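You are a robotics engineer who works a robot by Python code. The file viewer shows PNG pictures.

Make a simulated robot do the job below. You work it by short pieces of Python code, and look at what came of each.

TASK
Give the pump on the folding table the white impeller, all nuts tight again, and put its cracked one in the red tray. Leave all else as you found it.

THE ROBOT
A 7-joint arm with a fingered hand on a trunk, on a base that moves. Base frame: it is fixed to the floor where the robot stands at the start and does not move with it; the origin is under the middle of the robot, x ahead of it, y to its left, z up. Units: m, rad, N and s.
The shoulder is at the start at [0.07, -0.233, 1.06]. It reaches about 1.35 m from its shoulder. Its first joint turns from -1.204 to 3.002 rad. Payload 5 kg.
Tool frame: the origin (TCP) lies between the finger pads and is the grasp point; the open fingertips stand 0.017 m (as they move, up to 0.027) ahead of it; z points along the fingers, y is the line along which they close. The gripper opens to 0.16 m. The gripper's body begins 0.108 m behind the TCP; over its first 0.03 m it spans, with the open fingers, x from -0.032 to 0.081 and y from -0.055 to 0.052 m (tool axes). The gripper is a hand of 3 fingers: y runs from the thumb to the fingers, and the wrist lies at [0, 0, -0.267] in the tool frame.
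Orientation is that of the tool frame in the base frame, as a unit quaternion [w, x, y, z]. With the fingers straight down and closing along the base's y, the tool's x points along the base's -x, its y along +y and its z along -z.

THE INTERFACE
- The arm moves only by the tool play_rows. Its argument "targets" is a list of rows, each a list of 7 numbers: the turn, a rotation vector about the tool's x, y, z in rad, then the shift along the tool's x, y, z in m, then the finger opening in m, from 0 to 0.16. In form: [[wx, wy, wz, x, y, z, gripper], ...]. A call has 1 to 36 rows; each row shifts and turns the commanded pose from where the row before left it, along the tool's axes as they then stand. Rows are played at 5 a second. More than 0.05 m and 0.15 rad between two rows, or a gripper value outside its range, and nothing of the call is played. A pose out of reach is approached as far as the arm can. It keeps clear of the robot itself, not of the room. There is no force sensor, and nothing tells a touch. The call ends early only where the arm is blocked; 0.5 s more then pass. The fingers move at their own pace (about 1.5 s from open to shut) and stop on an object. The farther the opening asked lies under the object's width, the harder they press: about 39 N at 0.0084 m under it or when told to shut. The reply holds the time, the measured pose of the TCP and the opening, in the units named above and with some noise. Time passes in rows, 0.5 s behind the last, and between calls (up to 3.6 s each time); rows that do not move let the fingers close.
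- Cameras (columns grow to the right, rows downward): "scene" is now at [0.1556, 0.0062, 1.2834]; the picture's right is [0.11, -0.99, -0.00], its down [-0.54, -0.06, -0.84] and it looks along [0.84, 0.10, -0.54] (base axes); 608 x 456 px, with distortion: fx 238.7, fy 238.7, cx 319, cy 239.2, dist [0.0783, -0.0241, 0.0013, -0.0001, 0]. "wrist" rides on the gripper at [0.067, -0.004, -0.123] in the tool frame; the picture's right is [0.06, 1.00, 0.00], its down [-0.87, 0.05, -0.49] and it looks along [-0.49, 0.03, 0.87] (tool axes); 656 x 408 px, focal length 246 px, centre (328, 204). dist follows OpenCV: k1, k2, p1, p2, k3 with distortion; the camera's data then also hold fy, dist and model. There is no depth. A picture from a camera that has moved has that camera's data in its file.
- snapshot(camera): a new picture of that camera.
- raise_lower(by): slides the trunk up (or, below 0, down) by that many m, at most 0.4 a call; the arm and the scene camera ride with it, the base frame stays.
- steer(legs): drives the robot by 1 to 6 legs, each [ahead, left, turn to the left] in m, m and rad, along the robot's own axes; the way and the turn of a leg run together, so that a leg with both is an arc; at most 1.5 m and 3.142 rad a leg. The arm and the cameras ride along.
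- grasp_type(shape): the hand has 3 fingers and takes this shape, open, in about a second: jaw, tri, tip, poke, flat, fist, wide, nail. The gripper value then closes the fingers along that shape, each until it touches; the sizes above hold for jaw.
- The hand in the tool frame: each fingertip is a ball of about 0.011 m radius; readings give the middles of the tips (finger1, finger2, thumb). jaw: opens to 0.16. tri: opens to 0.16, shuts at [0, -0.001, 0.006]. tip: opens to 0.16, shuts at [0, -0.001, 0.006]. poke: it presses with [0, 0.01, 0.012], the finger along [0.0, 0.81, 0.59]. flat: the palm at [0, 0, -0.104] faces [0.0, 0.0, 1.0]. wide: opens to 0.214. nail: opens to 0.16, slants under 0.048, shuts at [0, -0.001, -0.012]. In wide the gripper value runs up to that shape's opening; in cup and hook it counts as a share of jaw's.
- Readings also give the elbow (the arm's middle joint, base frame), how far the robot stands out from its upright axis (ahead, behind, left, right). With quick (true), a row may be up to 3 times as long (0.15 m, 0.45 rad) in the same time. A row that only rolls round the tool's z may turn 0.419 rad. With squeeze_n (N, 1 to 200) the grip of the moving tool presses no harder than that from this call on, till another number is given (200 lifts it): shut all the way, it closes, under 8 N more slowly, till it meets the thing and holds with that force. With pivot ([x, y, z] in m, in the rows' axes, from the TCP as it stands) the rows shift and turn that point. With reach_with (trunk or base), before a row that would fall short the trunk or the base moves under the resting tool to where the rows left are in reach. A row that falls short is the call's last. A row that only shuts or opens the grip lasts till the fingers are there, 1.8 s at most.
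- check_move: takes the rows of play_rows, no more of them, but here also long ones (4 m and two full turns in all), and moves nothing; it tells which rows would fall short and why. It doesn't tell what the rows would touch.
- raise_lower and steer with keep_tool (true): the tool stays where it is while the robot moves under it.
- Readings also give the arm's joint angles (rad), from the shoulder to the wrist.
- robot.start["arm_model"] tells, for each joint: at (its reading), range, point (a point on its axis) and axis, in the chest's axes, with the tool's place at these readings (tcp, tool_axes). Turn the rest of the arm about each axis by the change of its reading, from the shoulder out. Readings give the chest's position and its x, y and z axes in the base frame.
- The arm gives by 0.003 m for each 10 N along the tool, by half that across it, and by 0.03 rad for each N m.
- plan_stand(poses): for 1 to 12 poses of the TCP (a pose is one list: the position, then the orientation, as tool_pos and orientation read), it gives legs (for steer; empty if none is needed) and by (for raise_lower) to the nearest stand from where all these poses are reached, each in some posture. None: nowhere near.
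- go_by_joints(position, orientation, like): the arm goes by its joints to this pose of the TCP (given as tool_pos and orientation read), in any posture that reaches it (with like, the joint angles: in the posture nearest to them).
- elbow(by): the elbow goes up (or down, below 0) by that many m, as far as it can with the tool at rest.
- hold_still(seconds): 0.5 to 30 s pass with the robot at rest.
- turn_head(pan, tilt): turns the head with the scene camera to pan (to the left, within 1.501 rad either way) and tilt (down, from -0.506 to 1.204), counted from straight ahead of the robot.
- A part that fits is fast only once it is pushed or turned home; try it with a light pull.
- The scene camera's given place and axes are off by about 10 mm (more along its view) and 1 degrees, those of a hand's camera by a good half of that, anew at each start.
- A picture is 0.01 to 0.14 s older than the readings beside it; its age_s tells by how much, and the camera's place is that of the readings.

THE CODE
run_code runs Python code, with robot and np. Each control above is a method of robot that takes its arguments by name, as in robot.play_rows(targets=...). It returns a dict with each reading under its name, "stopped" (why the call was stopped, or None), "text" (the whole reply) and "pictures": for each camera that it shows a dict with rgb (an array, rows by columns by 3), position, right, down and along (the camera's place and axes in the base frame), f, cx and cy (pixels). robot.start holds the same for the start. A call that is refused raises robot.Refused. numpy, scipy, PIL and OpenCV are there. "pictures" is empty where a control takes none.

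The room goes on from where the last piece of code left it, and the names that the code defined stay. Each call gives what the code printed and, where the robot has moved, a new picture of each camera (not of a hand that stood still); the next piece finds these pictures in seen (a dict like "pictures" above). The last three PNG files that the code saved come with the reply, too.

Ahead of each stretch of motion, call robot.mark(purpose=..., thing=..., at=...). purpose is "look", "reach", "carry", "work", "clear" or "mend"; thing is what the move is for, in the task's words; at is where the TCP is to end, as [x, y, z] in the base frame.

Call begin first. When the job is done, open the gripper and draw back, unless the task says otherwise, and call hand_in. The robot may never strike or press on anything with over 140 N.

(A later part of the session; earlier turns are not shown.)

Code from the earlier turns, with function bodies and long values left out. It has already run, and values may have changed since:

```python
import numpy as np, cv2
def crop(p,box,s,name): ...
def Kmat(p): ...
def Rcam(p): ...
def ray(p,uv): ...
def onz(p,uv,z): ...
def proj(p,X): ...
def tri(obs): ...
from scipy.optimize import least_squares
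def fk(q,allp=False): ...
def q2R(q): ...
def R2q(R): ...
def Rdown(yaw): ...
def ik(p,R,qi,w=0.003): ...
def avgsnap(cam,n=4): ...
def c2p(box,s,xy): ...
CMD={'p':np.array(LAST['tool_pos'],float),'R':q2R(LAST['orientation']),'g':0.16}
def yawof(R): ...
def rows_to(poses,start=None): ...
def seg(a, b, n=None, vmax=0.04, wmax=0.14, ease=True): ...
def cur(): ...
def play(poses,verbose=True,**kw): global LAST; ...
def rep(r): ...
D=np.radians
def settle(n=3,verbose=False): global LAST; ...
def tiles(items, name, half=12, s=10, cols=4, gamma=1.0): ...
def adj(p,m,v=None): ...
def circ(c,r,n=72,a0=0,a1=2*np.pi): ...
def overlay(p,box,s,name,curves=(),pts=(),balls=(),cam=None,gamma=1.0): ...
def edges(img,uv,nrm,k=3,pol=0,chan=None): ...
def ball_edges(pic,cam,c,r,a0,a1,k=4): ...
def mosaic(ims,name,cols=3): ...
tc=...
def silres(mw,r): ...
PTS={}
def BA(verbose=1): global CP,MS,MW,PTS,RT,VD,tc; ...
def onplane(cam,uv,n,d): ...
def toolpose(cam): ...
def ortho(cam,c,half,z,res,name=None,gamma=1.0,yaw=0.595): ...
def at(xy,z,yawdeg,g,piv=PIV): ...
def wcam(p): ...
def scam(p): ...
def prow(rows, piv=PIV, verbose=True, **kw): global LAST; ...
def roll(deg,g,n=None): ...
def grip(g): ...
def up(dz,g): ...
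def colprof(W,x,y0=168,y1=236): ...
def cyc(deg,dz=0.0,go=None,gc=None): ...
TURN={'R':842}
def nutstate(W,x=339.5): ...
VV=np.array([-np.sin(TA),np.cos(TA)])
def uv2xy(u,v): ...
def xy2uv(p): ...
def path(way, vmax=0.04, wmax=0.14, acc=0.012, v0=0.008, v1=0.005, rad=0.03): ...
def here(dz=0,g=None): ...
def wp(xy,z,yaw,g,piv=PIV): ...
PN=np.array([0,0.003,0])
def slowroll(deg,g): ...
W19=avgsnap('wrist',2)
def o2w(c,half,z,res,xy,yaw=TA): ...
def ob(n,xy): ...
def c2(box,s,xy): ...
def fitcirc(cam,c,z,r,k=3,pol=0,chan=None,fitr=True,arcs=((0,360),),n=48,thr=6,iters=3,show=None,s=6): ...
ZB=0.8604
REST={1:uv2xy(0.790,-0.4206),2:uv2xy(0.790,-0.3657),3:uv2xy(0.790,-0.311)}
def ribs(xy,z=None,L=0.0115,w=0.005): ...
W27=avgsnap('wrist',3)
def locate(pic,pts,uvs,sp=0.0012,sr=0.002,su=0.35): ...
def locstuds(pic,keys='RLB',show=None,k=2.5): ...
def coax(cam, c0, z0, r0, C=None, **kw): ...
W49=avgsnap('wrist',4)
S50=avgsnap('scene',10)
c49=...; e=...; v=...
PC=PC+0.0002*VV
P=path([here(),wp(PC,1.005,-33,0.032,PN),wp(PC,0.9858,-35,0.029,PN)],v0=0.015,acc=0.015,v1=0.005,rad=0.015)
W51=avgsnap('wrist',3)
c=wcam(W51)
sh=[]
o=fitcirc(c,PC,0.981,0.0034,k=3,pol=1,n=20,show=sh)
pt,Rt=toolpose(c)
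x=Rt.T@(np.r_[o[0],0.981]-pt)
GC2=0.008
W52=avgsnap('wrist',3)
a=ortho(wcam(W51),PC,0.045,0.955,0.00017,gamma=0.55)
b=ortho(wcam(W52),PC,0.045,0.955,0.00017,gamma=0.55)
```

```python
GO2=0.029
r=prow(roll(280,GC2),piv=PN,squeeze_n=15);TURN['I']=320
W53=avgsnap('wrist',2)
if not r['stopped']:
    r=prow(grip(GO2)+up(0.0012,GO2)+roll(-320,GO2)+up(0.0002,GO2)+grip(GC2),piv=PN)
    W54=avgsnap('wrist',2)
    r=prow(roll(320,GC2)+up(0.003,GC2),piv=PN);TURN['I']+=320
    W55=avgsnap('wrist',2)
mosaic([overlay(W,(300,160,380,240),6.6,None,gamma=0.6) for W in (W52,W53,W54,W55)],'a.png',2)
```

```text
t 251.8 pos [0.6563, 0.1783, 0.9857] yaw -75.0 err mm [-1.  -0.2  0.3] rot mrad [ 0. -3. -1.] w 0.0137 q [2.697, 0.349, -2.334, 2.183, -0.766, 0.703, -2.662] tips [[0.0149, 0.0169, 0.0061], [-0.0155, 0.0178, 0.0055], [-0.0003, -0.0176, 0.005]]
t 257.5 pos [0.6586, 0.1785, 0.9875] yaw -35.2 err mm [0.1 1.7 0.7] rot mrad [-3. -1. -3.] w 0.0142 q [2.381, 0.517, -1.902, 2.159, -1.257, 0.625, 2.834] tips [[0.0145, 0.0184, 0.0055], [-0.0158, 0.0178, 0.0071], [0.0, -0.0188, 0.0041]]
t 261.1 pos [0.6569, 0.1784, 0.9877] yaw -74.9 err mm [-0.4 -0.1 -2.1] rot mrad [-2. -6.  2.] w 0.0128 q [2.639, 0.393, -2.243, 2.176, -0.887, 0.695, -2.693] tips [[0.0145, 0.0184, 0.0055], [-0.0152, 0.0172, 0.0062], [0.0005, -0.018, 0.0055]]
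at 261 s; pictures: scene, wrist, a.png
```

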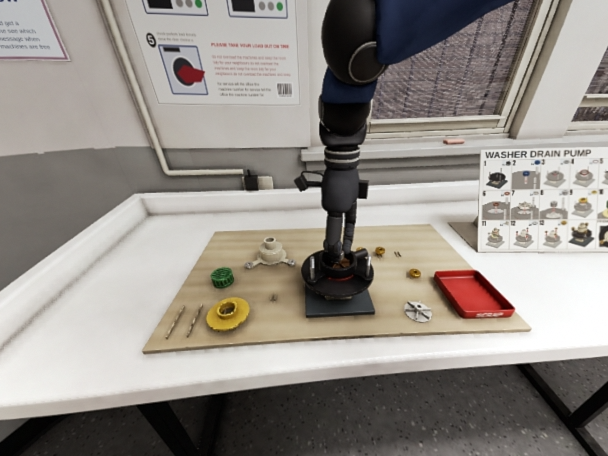

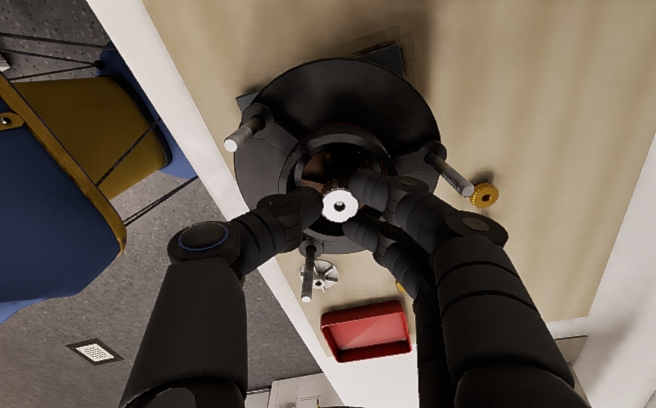

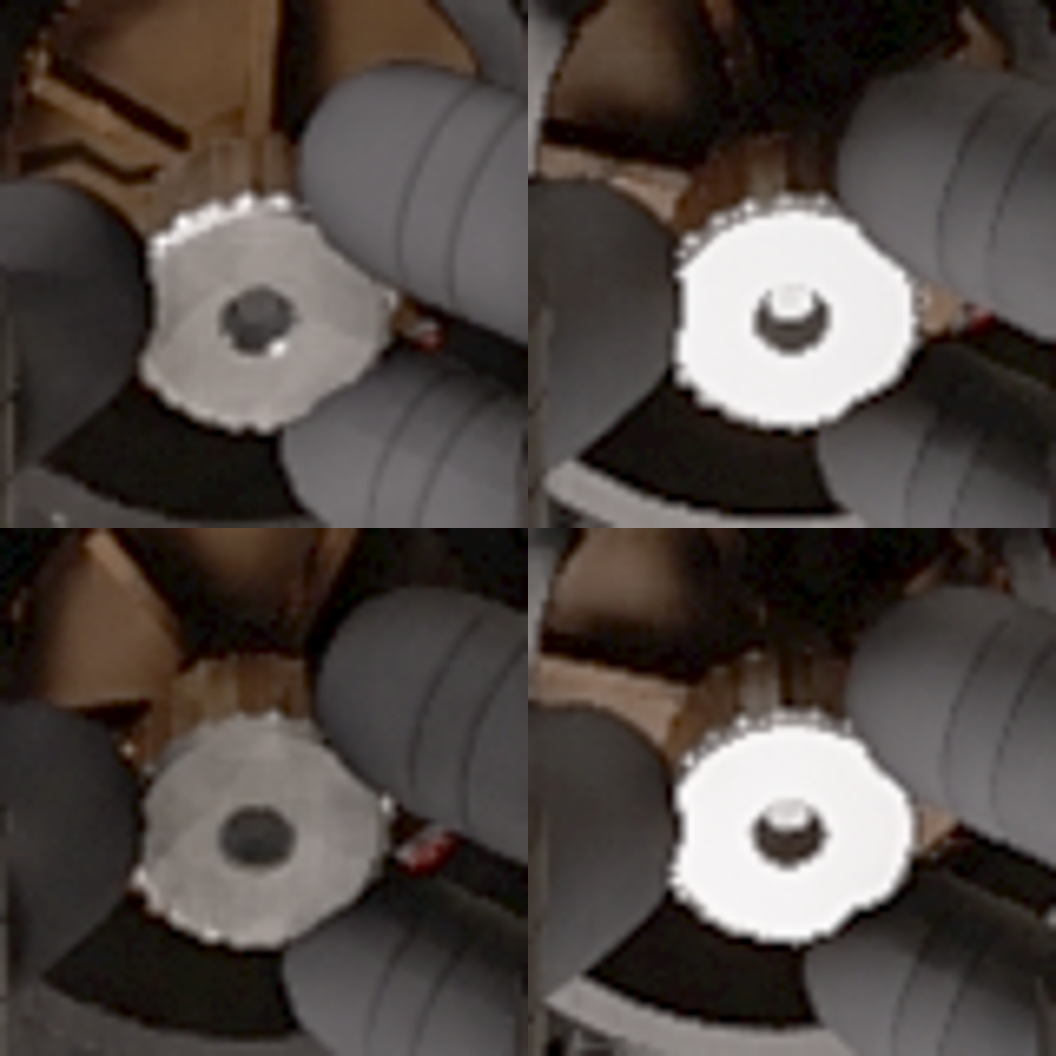

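```python
r=prow(up(-0.002,GC2)+grip(GO2)+roll(-320,GO2)+up(0.0002,GO2)+grip(GC2),piv=PN)
r=prow(roll(320,GC2)+up(0.0025,GC2)*2,piv=PN);TURN['I']+=320
W56=avgsnap('wrist',2)
mosaic([overlay(W,(300,160,380,240),6.6,None,gamma=0.6) for W in (W55,W56)],'a.png',2)
```

```text
t 267.0 pos [0.6583, 0.1764, 0.9869] yaw -35.1 err mm [-0.2 -0.4 -1.1] rot mrad [ 0.  0. -1.] w 0.015 q [2.382, 0.517, -1.902, 2.157, -1.258, 0.627, 2.829] tips [[0.0145, 0.0184, 0.0055], [-0.0152, 0.0172, 0.0062], [-0.0001, -0.0197, 0.005]]
t 270.8 pos [0.6574, 0.1783, 0.9892] yaw -74.9 err mm [ 0.1 -0.2 -3.8] rot mrad [ 2. -1.  2.] w 0.0147 q [2.611, 0.419, -2.201, 2.175, -0.932, 0.689, -2.7] tips [[0.0147, 0.0169, 0.0061], [-0.0149, 0.0176, 0.0062], [0.0006, -0.0187, 0.0048]]
at 271 s; pictures: scene, wrist, a.png
```

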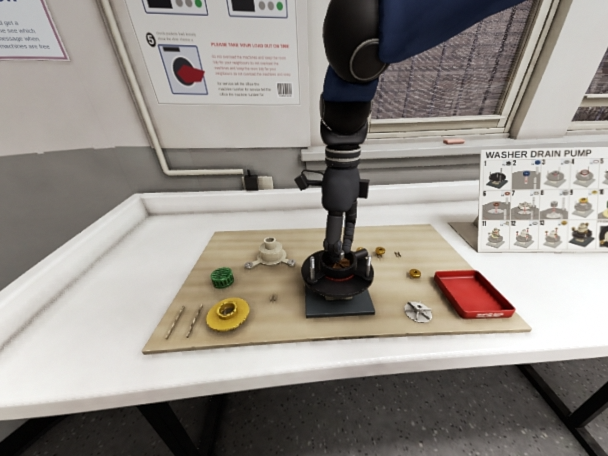

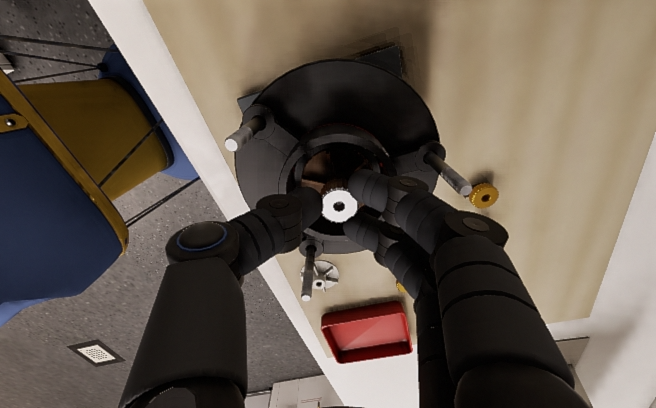

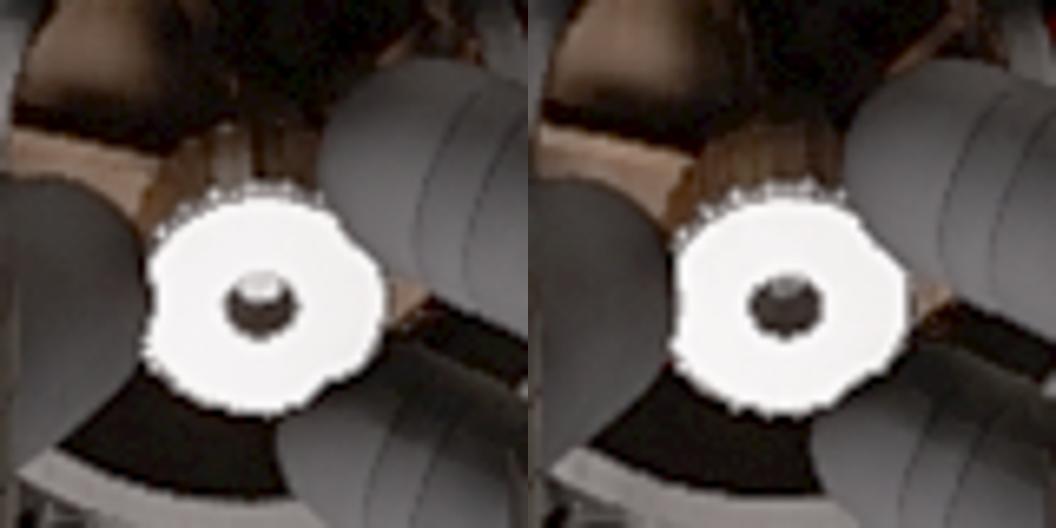

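```python
r=prow(up(-0.0037,GC2)+grip(GO2)+roll(-320,GO2)+up(0.0002,GO2)+grip(GC2),piv=PN)
r=prow(roll(160,GC2)+up(0.0025,GC2)*2,piv=PN);TURN['I']+=160
W57=avgsnap('wrist',2)
mosaic([overlay(W,(300,160,380,240),6.6,None,gamma=0.6) for W in (W56,W57)],'a.png',2)
```

```text
t 276.6 pos [0.6573, 0.1784, 0.9894] yaw -35.0 err mm [-1.2  1.6 -0.1] rot mrad [ 0.  0. -0.] w 0.0158 q [2.377, 0.518, -1.892, 2.157, -1.267, 0.628, 2.827] tips [[0.0151, 0.0163, 0.0066], [-0.0151, 0.0167, 0.0056], [0.0004, -0.0185, 0.0038]]
t 278.9 pos [0.6628, 0.1812, 0.9943] yaw 125.0 err mm [ 0.1  0.2 -0.2] rot mrad [ 3. -6. -0.] w 0.0153 q [2.496, 0.476, -2.044, 2.152, -1.121, 0.661, 0.047] tips [[0.0151, 0.0163, 0.0066], [-0.0151, 0.0167, 0.0056], [0.0004, -0.0185, 0.0038]]
at 279 s; pictures: scene, wrist, a.png
```

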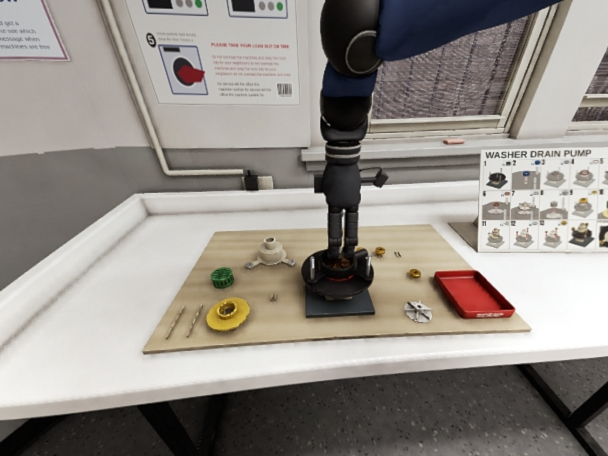

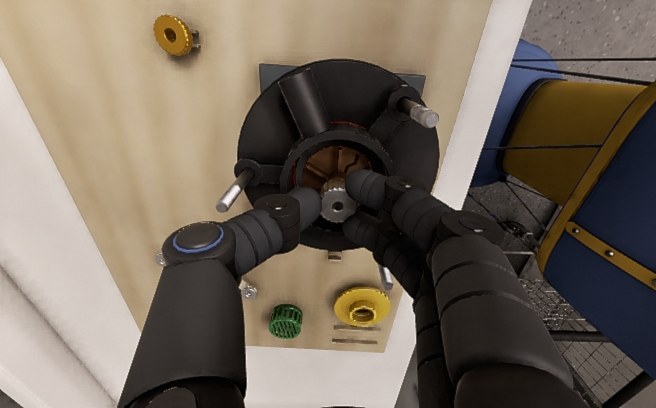

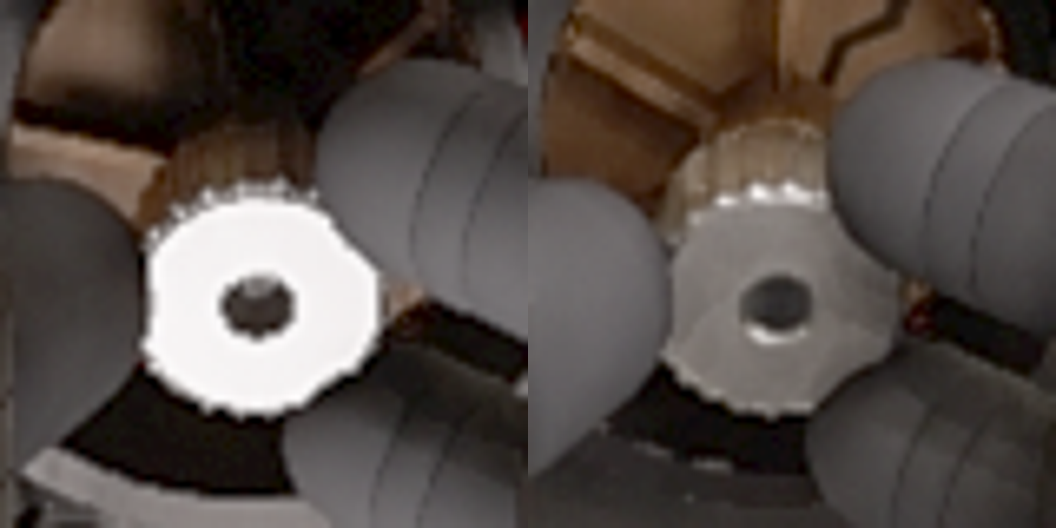

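```python
robot.mark(purpose='carry',thing='impeller nut',at=[*map(float,REST[1]),0.888])
nt=onplane(tc,c2p((300,160),6.6,(777-528,305)),[0,0,1],0.004);print(nt)
pv=np.array([nt[0],nt[1],0])
P=path([here(),here(0.052),wp(REST[1],1.04,124,GC2,pv),wp(REST[1],0.902,124,GC2,pv)],v0=0.005,acc=0.008,v1=0.006,rad=0.025)
print(len(P),[np.r_[xy2uv(p[0]),p[0][2]].round(3).tolist() for p in P])
r=play(P)
W58=avgsnap('wrist',3);c=wcam(W58);print(toolpose(c)[0]);S58=avgsnap('scene',6)
overlay(W58,(280,140,400,290),6,'a.png',ribs(REST[1])+[circ([*REST[2],0.882],0.0135)],cam=c,gamma=0.8)
crop(S58,(295,220,385,305),12,'b.png')
```

```text
[0.0007 0.0025 0.004 ]
15 [[0.65, -0.222, 0.999], [0.65, -0.222, 1.012], [0.651, -0.223, 1.033], [0.665, -0.242, 1.046], [0.687, -0.272, 1.045], [0.71, -0.305, 1.044], [0.734, -0.337, 1.043], [0.757, -0.37, 1.042], [0.78, -0.402, 1.04], [0.793, -0.419, 1.012], [0.793, -0.419, 0.974], [0.793, -0.419, 0.944], [0.793, -0.419, 0.922], [0.793, -0.419, 0.908], [0.793, -0.419, 0.902]]
t 282.4 pos [0.8905, 0.0951, 0.9024] yaw 123.8 err mm [-0.7 -2.   0.4] rot mrad [-3. -5. -4.] w 0.0152 q [2.381, 0.66, -2.306, 1.927, -1.196, 0.501, -0.435] tips [[0.0151, 0.0163, 0.0066], [-0.0151, 0.0167, 0.0056], [0.0004, -0.0185, 0.0038]]
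[0.8913 0.0966 0.9017]
at 282 s; pictures: scene, wrist, a.png, b.png
```

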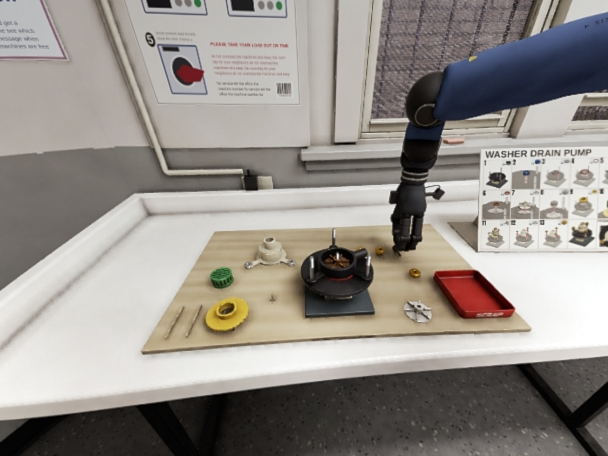

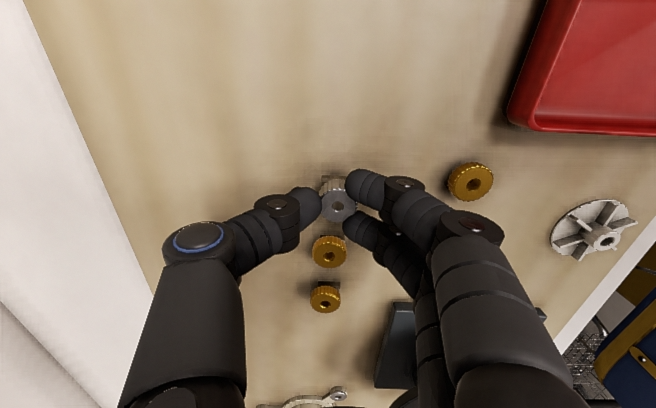

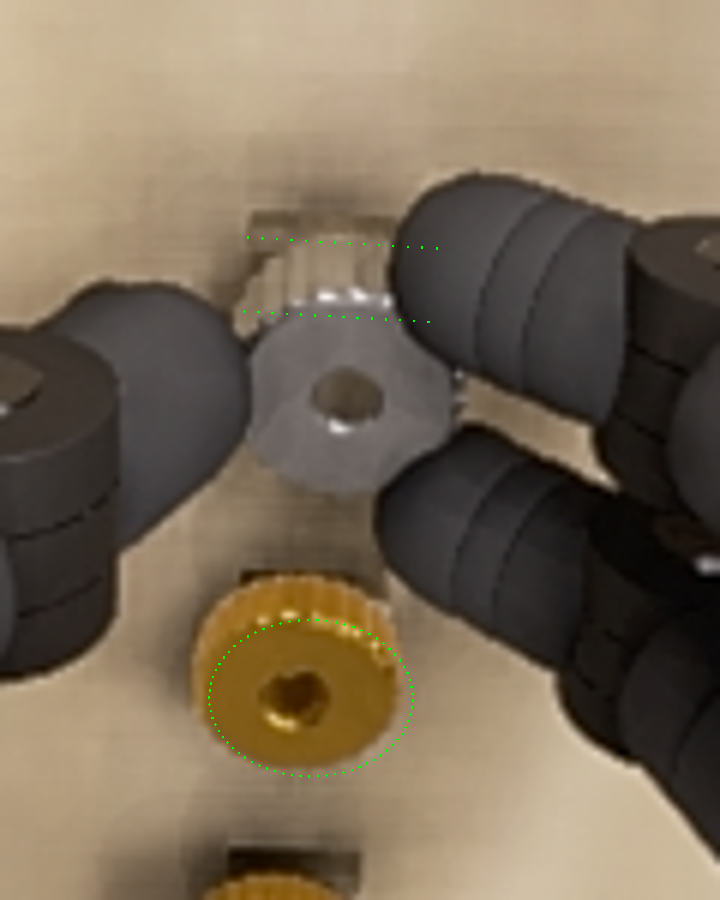

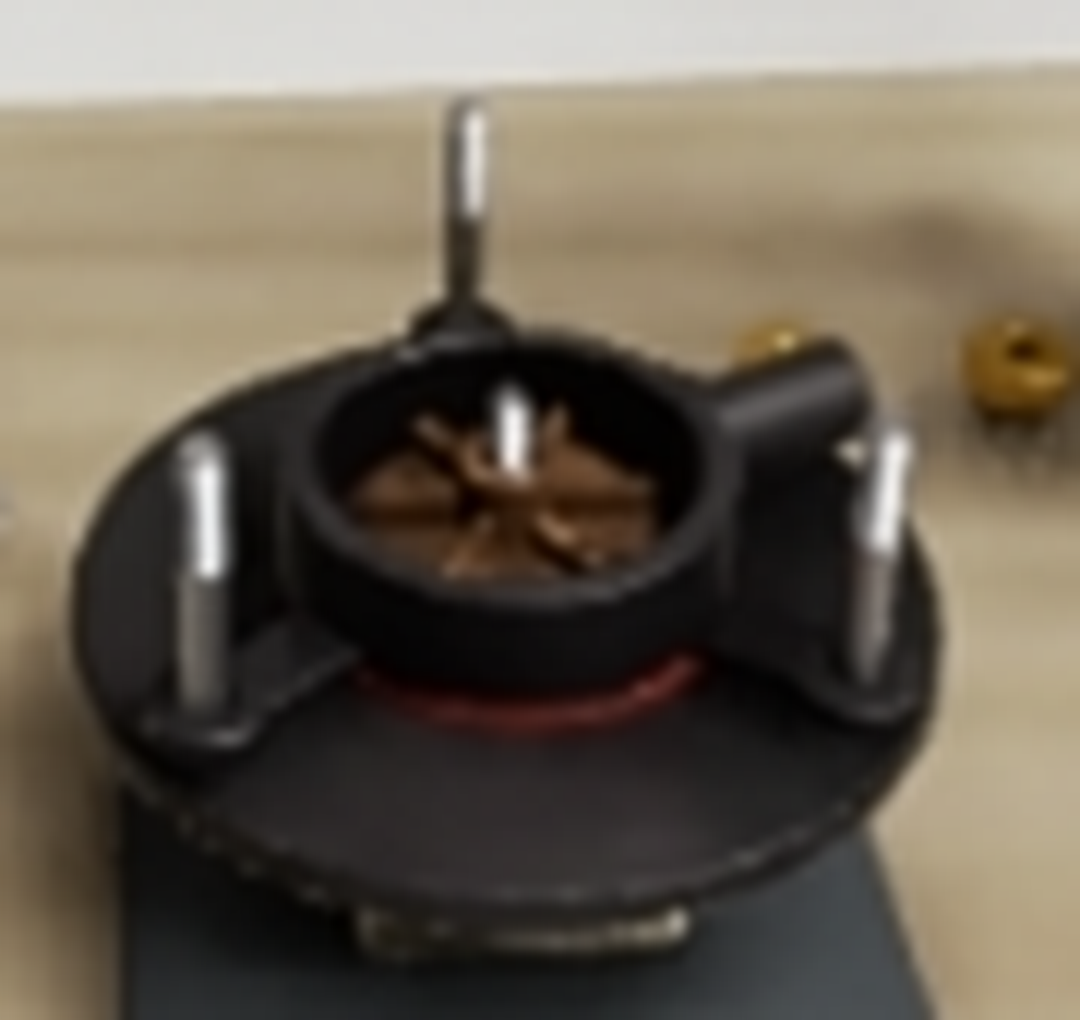

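```python
r=play([at(REST[1]+0.0008*VV,z,124,GC2,pv) for z in (0.895,0.890,0.8875)])
W59=avgsnap('wrist',2);print(toolpose(wcam(W59))[0])
mosaic([overlay(W,(290,160,390,250),5.5,None,gamma=0.7) for W in (W58,W59)],'a.png',2)
```

```text
t 283.3 pos [0.8909, 0.0987, 0.8911] yaw 123.8 err mm [0.1 0.9 3.6] rot mrad [-0. -4. -4.] w 0.0152 q [2.361, 0.66, -2.304, 1.93, -1.185, 0.482, -0.428] tips [[0.0151, 0.0163, 0.0066], [-0.0151, 0.0167, 0.0056], [0.0004, -0.0185, 0.0038]]
[0.8908 0.0975 0.8903]
at 283 s; pictures: scene, wrist, a.png
```

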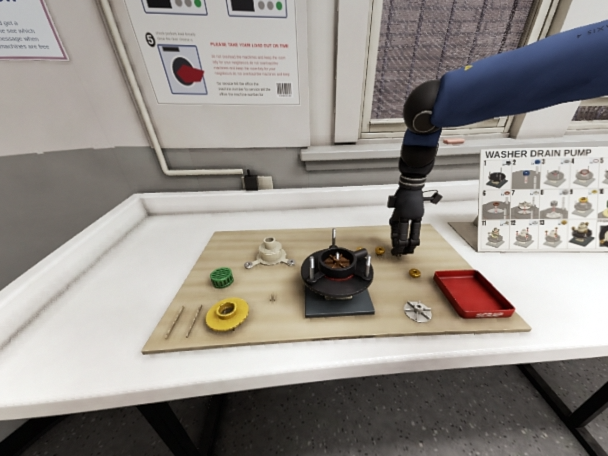

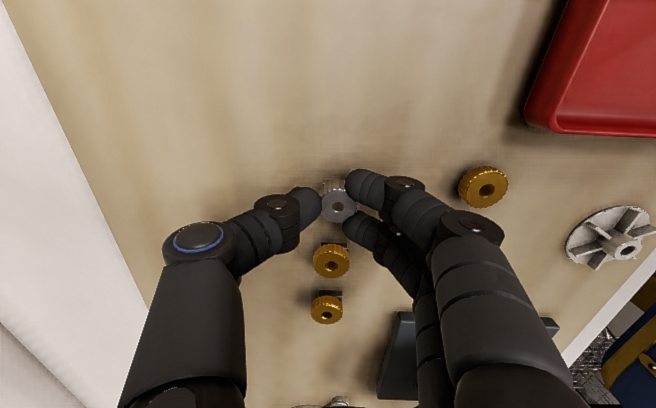

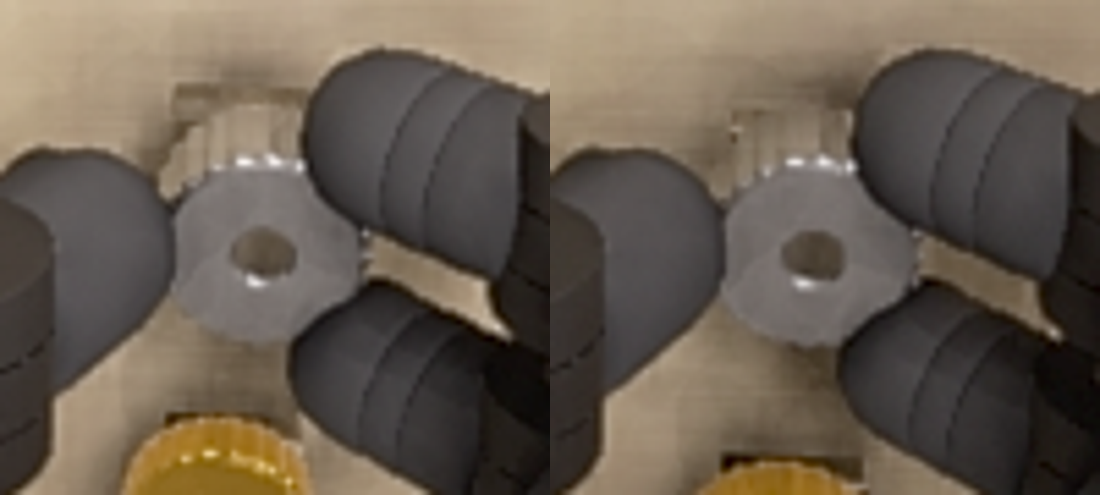

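```python
robot.mark(purpose='clear',thing='impeller nut',at=[*map(float,REST[1]),0.891])
r=prow(up(0.0028,GC2)+grip(0.033))
W60=avgsnap('wrist',3)
robot.mark(purpose='reach',thing='cracked impeller',at=[*map(float,PC),0.969])
PH=np.array([0,0.004,0])
P=path([here(),wp(REST[1],1.04,124,0.033,PN),wp(PC,1.04,124,0.026,PH),wp(PC,1.003,124,0.026,PH)],v0=0.012,acc=0.012,v1=0.008,rad=0.03)
print(len(P),[np.r_[xy2uv(p[0]),p[0][2]].round(3).tolist() for p in P])
r=play(P)
W61=avgsnap('wrist',5);c=wcam(W61);print(toolpose(c)[0])
overlay(W61,(270,115,410,250),8,'b.png',cam=c,gamma=0.6)
mosaic([overlay(W,(290,160,390,250),5.5,None,gamma=0.7) for W in (W59,W60)]+[overlay(W59,(560,195,656,280),5.5,None),overlay(W27,(570,185,656,270),5.5,None)],'a.png',2)
```

```text
t 284.5 pos [0.8914, 0.0969, 0.8921] yaw 123.8 err mm [ 0.6 -0.9  1.8] rot mrad [-3. -5. -4.] w 0.0328 q [2.363, 0.661, -2.304, 1.929, -1.187, 0.483, -0.431] tips [[0.015, 0.0273, 0.006], [-0.0146, 0.0272, 0.0064], [-0.0004, -0.0286, 0.0053]]
13 [[0.793, -0.418, 0.902], [0.793, -0.419, 0.926], [0.793, -0.419, 0.962], [0.793, -0.419, 1.002], [0.785, -0.409, 1.037], [0.762, -0.377, 1.04], [0.739, -0.345, 1.04], [0.716, -0.312, 1.04], [0.693, -0.28, 1.04], [0.67, -0.248, 1.04], [0.653, -0.224, 1.03], [0.652, -0.222, 1.011], [0.652, -0.222, 1.003]]
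t 287.7 pos [0.6639, 0.1813, 1.004] yaw 123.8 err mm [-0.3  0.3  1. ] rot mrad [-3. -5. -4.] w 0.0267 q [2.468, 0.489, -1.988, 2.135, -1.187, 0.67, 0.042] tips [[0.0148, 0.0242, 0.0069], [-0.0149, 0.0245, 0.0064], [0.0003, -0.0261, 0.0033]]
[0.6638 0.1813 1.0033]
at 288 s; pictures: scene, wrist, b.png, a.png
```

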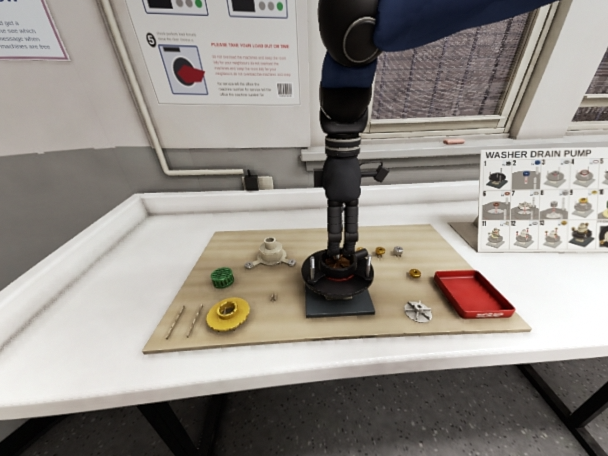

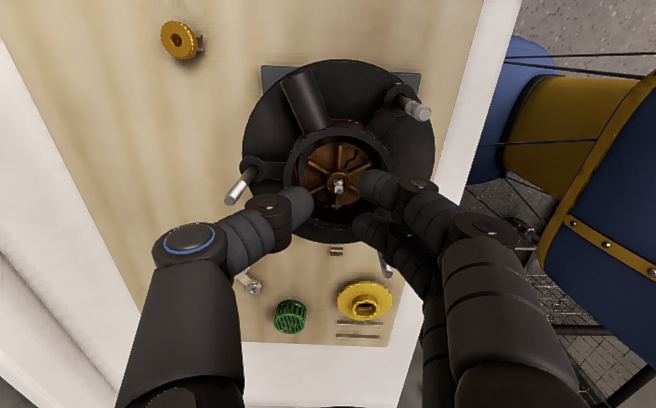

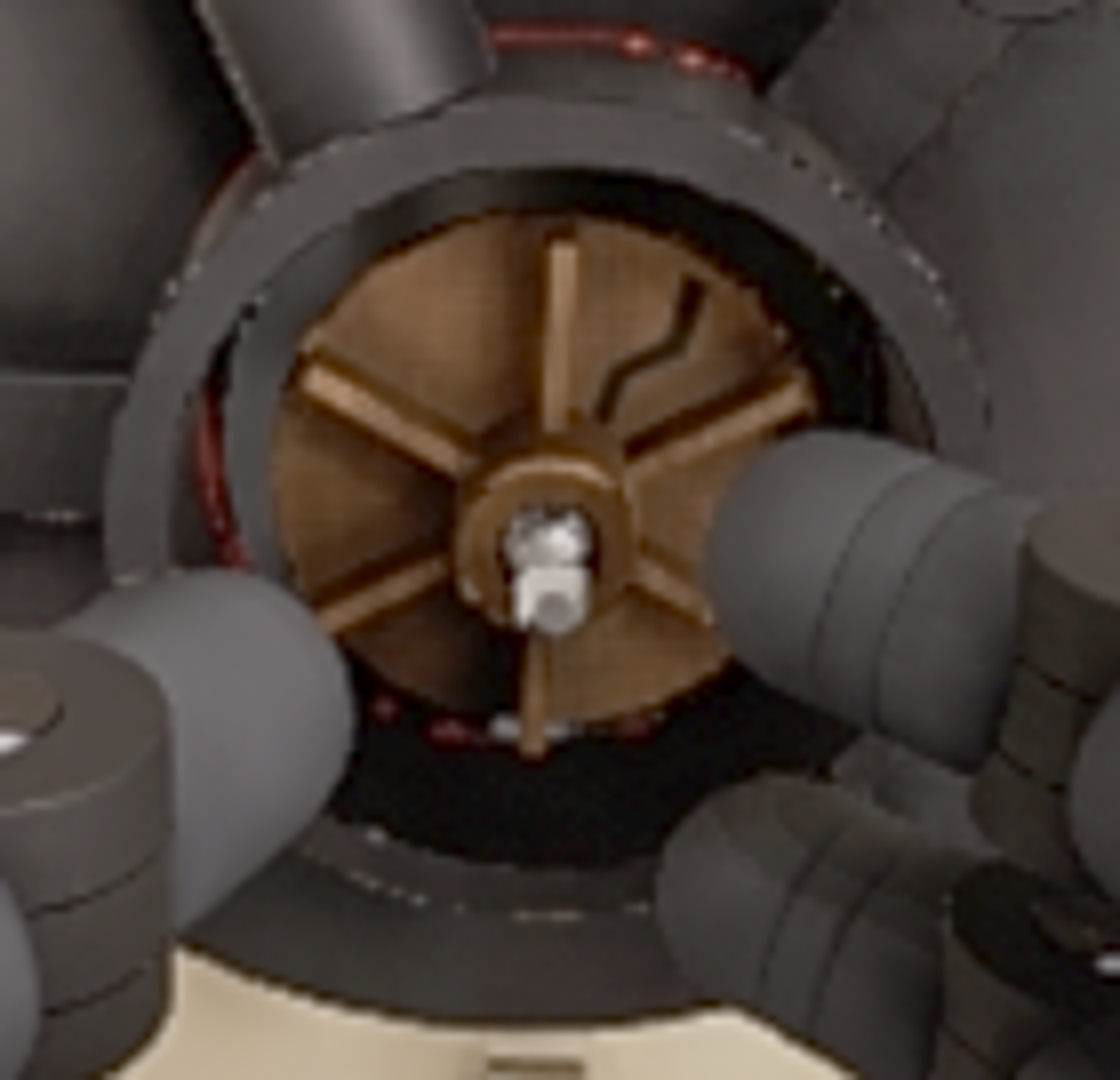

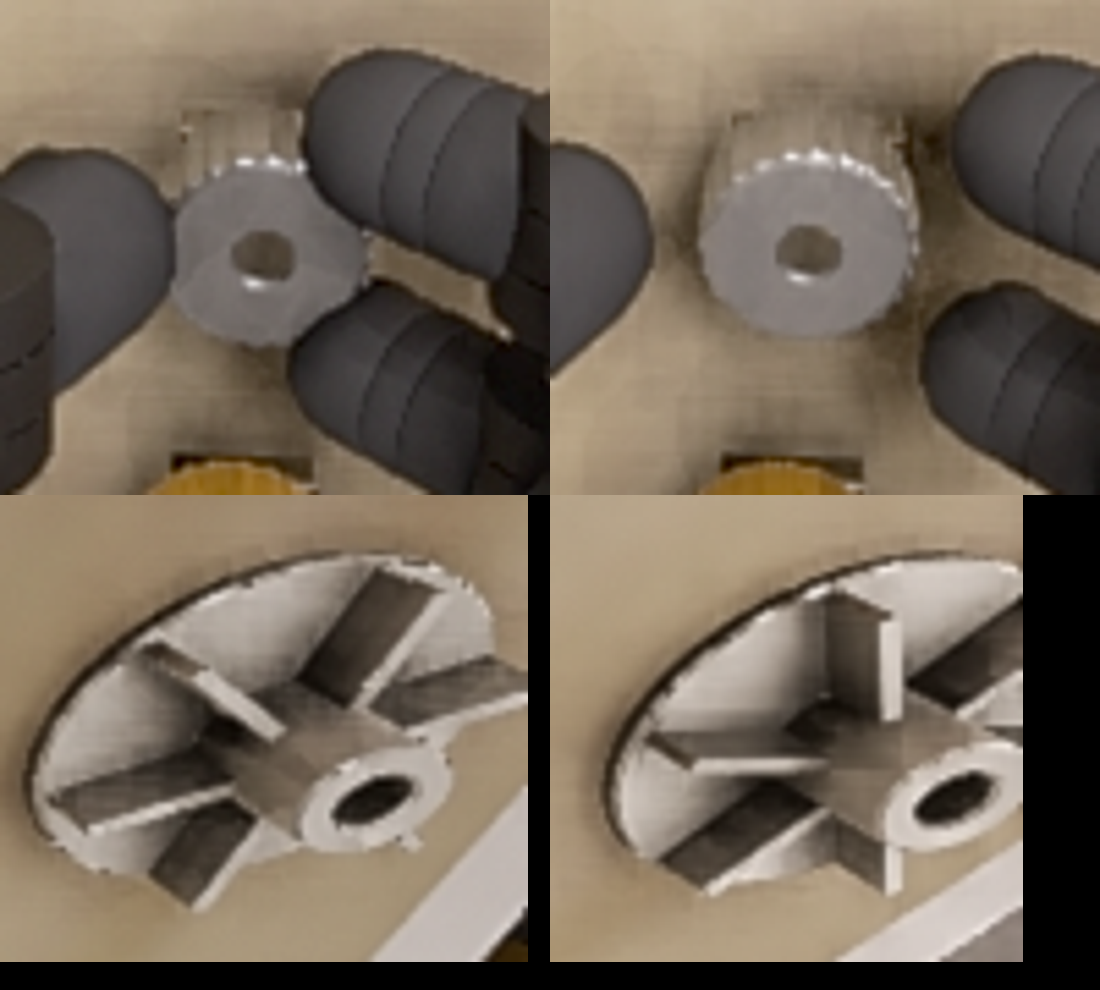

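```python
def impmodel(c,z0,ang,hv=0.012,hh=0.020,rh=0.0088,rd=0.028,rv=0.027,td=0.0025):
    cv=[circ([*c,z0+td],rd,72),circ([*c,z0+hh],rh,36),circ([*c,z0+hh],0.0045,20)]
    for k in range(6):
        a=D(ang+60*k);t=np.linspace(rh,rv,8)[:,None];cv.append(np.c_[np.array(c)+t*[np.cos(a),np.sin(a)],np.full(8,z0+hv)])
    return cv
IMP=PTS['imp'][:2].copy()
ims=[]
for W,box in [(W59,(560,195,656,280)),(W27,(570,185,666,270)),(W19,(525,30,621,115)),(W49,(125,40,221,125))]:
    c=wcam(W) if W is not W49 else c49
    ims.append(overlay(W,box,6,None,impmodel(IMP,ZB,21),cam=c))
mosaic(ims,'a.png',2)
c61,v,e=locate(W61,np.array([PTS['studR'],PTS['studB']]),np.array([(424.3,115.3),(229.3,199.7)]));print(v,e)
tiles([(W61,(424.3,115.3),'R'),(W61,(229.3,199.7),'B')],'c.png',half=12,s=11,cols=2)
overlay(W61,(290,125,390,225),10,'b.png',impmodel(PC,0.9415,4)+[circ([*PC,0.966],0.0363),circ([*PC,0.978],0.002,12)],cam=c61,gamma=0.6)
```

```text
[ 0.0004  0.0002  0.0016  0.0009 -0.0005  0.0026] [[-0.0698 -0.3201]
 [ 0.0594  0.4583]]
at 288 s; pictures: a.png, c.png, b.png
```

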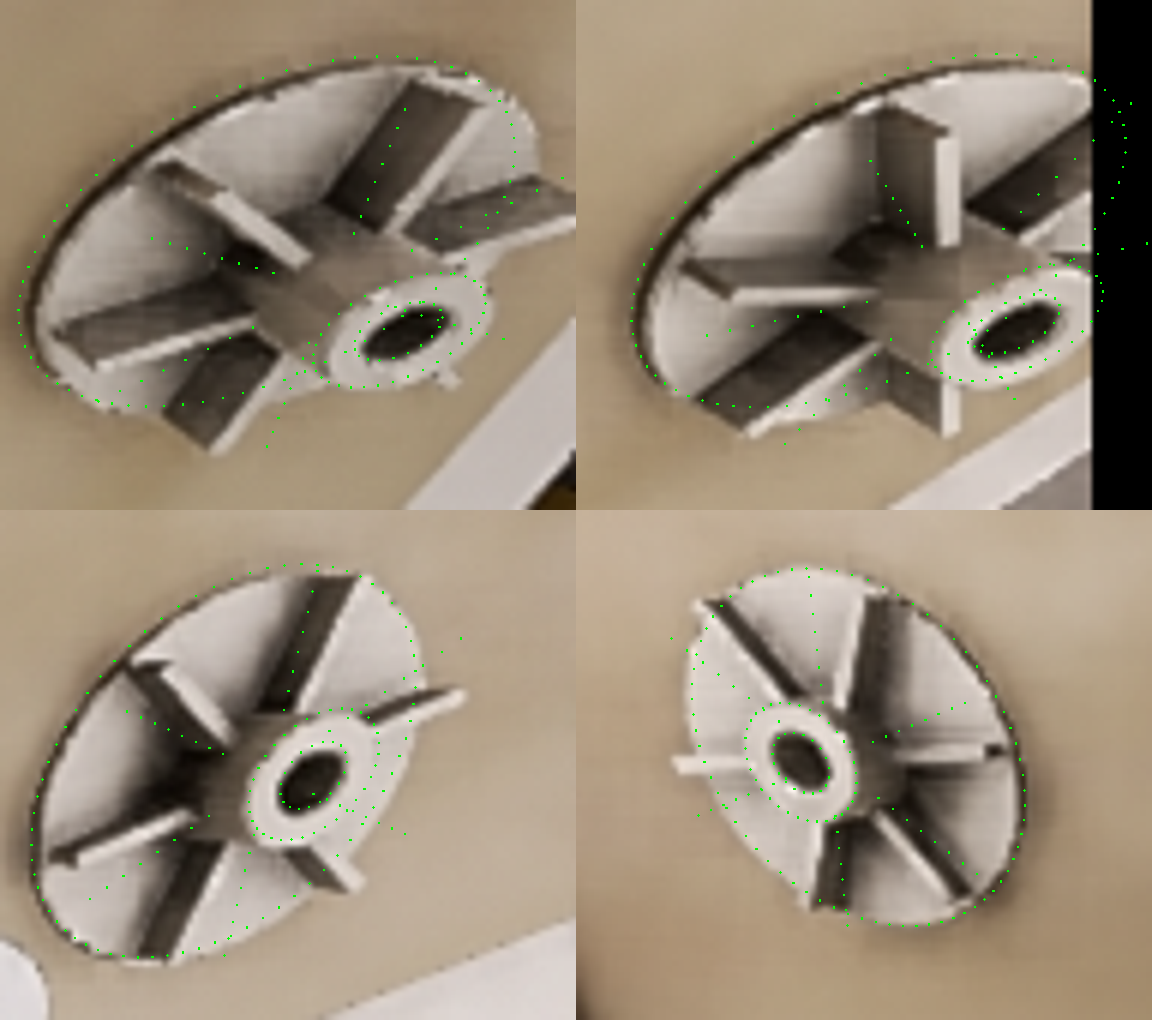

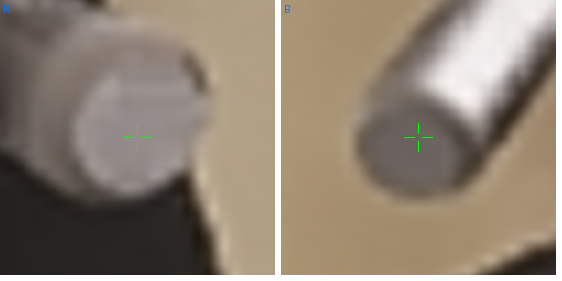

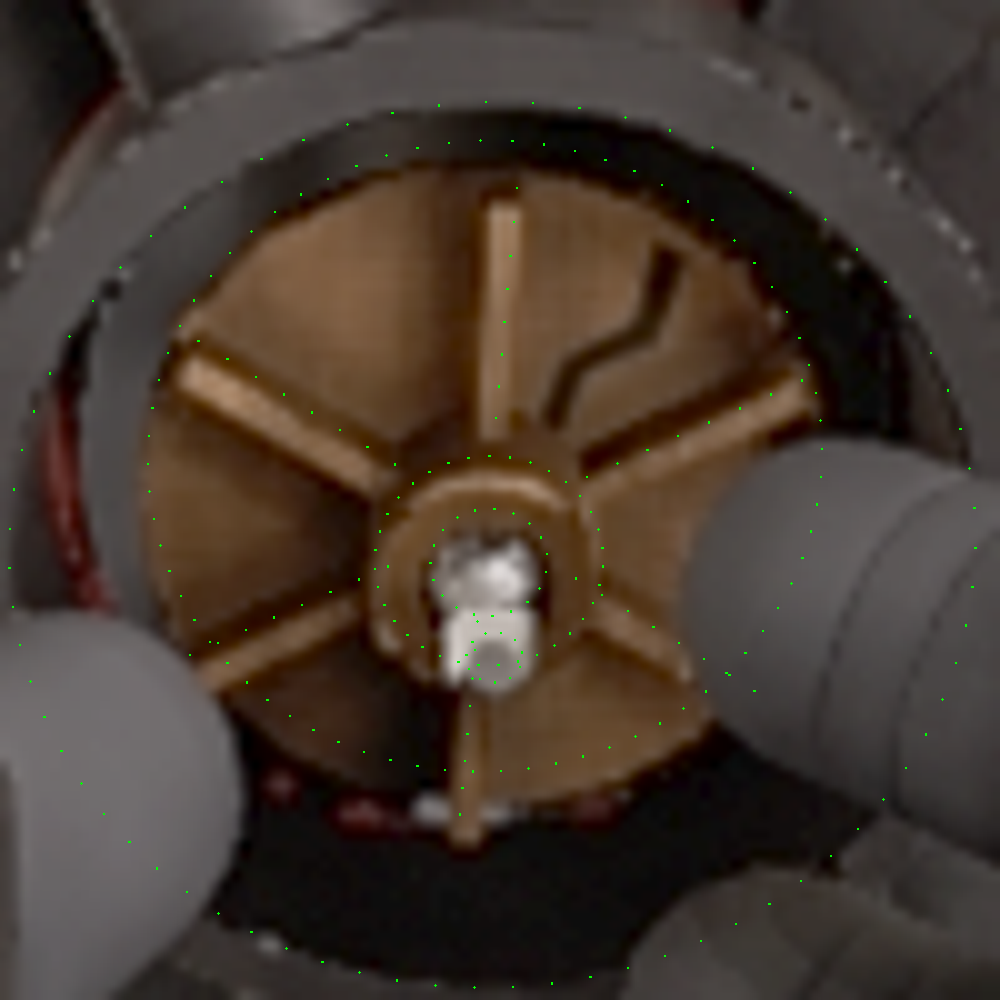

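```python
def fitvanes(obs,x0,fixc=False,rv=None):
    def f(x):
        res=[]
        for c,uvs in obs:
            a=D(x[4]+60*np.arange(6));T=proj(c,np.c_[x[0]+x[3]*np.cos(a),x[1]+x[3]*np.sin(a),np.full(6,x[2])])
            for u in uvs:
                j=np.argmin(np.linalg.norm(T-u,axis=1));res+=list(T[j]-u)
        res+=list((x[:2]-np.array(x0[:2]))/(0.0003 if fixc else 0.003))
        if rv: res.append((x[3]-rv)/0.0001)
        return np.array(res)
    s=least_squares(f,x0,loss='soft_l1',x_scale=[.001,.001,.001,.001,1]);return s.x,np.abs(s.fun).mean()
ob=[(wcam(W59),[c2p((560,195),6,x) for x in[(478,105),(95,362),(212,450),(455,382),(213,198)]]),
(wcam(W27),[c2p((570,185),6,(x[0]-576,x[1])) for x in[(947,137),(732,296),(748,433),(950,435)]]),
(wcam(W19),[c2p((525,30),6,(x[0],x[1]-510)) for x in[(358,578),(463,694),(357,887),(165,665),(75,860)]]),
(c49,[c2p((125,40),6,(x[0]-576,x[1]-510)) for x in[(675,765),(697,603),(862,598),(985,752),(953,895),(812,905)]])]
xn,e=fitvanes(ob,[*IMP,0.872,0.027,3]);print(xn,e,PTS['imp'])
c61,v,e=locate(W61,np.array([PTS['studR'],PTS['studB']]),np.array([(424.5,114.7),(228.9,200.6)]));print(v,e,toolpose(c61)[0])
ob=[(c61,[c2p((290,125),10,x) for x in[(503,202),(183,372),(466,845),(810,385)]]),(c49,[c2p((235,105),5.3,x) for x in[(450,212),(627,207),(710,353),(372,360)]])]
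xo,e=fitvanes(ob,[*PC,0.956,0.027,4],fixc=True);print(xo,e)
sh=[]
print('rim in',coax(c61,PC,0.966,0.0363,k=2,arcs=((70,150),(270,350)),show=sh,thr=2))
print('hub',coax(c61,PC,0.964,0.0088,k=2,show=sh,thr=2))
print('shaft',onz(c61,c2p((290,125),10,(490,662)),0.979)[:2]-PC)
mosaic(sh,'a.png',2)
```

```text
[ 0.6995 -0.0005  0.8725  0.0267  5.0121] 0.405935611542011 [ 0.7004 -0.0005  0.8802]
[ 0.0002  0.0003  0.0009  0.0004 -0.0001  0.0004] [[ 0.0043 -0.0573]
 [-0.0249  0.0983]] [0.664  0.1816 1.0042]
[0.6609 0.1789 0.9572 0.0271 5.1046] 0.3958782485307361
rim in z 0.9656 r 0.0362 side -0.0002 n 17 res 0.00016
hub z 0.9648 r 0.0088 side -0.0006 n 48 res 0.00038
shaft [ 0.0005 -0.0001]
at 288 s; pictures: a.png
```

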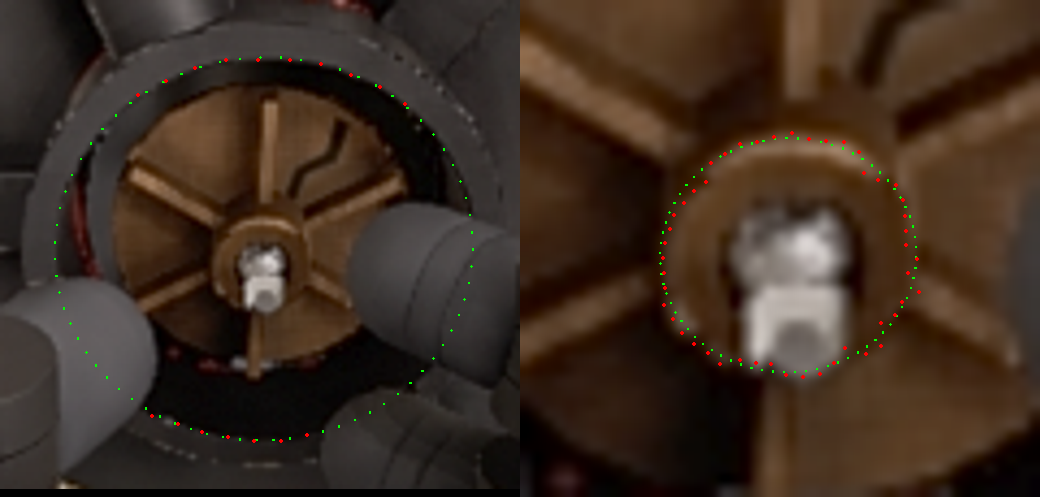

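```python
PC=np.array([0.6610,0.1789])
PH=np.array([0,0.003,0])
r=play([at(PC,z,125,g,PH) for z,g in ((0.994,0.022),(0.983,0.018),(0.975,0.017),(0.971,0.017),(0.9695,0.017))])
W62=avgsnap('wrist',3);c=wcam(W62);print(toolpose(c)[0])
overlay(W62,(280,135,400,255),8,'a.png',[circ([*PC,0.965],0.009,36),circ([*PC,0.9656],0.0362)],cam=c,gamma=0.6)
```

```text
t 289.2 pos [0.6633, 0.182, 0.9711] yaw 125.0 err mm [-0.2  1.4  1.6] rot mrad [-2. -4. -0.] w 0.0165 q [2.428, 0.489, -2.004, 2.162, -1.157, 0.616, 0.052] tips [[0.0149, 0.0137, 0.0049], [-0.0148, 0.0154, 0.0056], [0.0004, -0.0192, 0.0036]]
[0.6638 0.1821 0.9715]
at 289 s; pictures: scene, wrist, a.png
```

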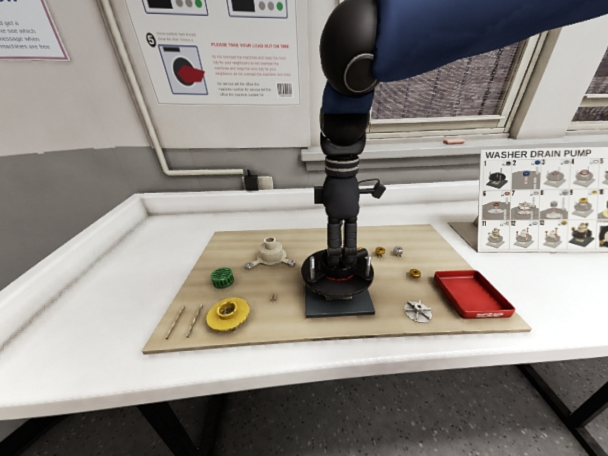

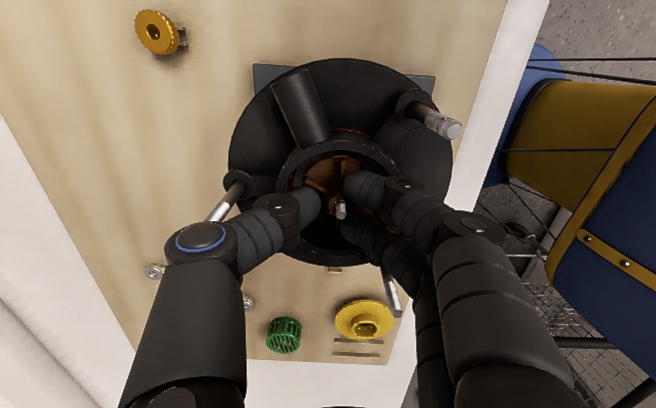

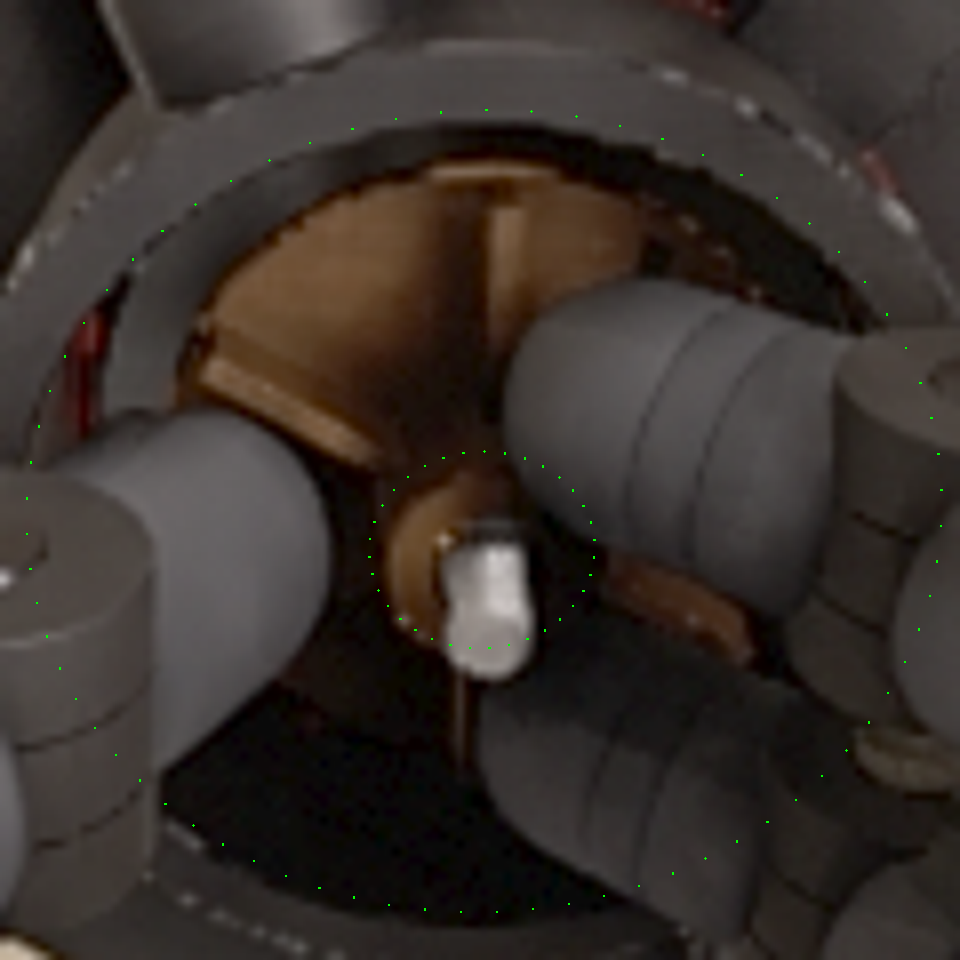

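```python
r=prow(grip(0.0),squeeze_n=10)
W63=avgsnap('wrist',2)
robot.mark(purpose='carry',thing='cracked impeller',at=[*map(float,uv2xy(0.615,-0.528)),0.892])
r=play([at(PC,z,125,0.0,PH) for z in (0.972,0.975,0.979,0.984)])
W64=avgsnap('wrist',2);S64=avgsnap('scene',3)
mosaic([overlay(W,(280,135,400,255),4.5,None,gamma=0.6) for W in (W63,W64)]+[overlay(S64,(300,225,375,300),7.2,None,gamma=0.6)],'a.png',2)
```

```text
t 290.3 pos [0.6616, 0.1808, 0.9732] yaw 125.0 err mm [-1.9  0.2  3.7] rot mrad [-5. -4. -0.] w 0.003 q [2.429, 0.489, -2.004, 2.162, -1.157, 0.618, 0.054] tips [[0.0145, 0.0095, 0.0059], [-0.0153, 0.0098, 0.0063], [0.0002, -0.0181, 0.005]]
t 291.7 pos [0.6632, 0.1815, 0.985] yaw 125.0 err mm [-0.3  0.9  1. ] rot mrad [-3. -5. -0.] w 0.0025 q [2.443, 0.492, -1.995, 2.152, -1.171, 0.637, 0.042] tips [[0.0145, 0.0095, 0.0059], [-0.015, 0.0113, 0.0057], [0.0003, -0.015, 0.005]]
at 292 s; pictures: scene, wrist, a.png
```

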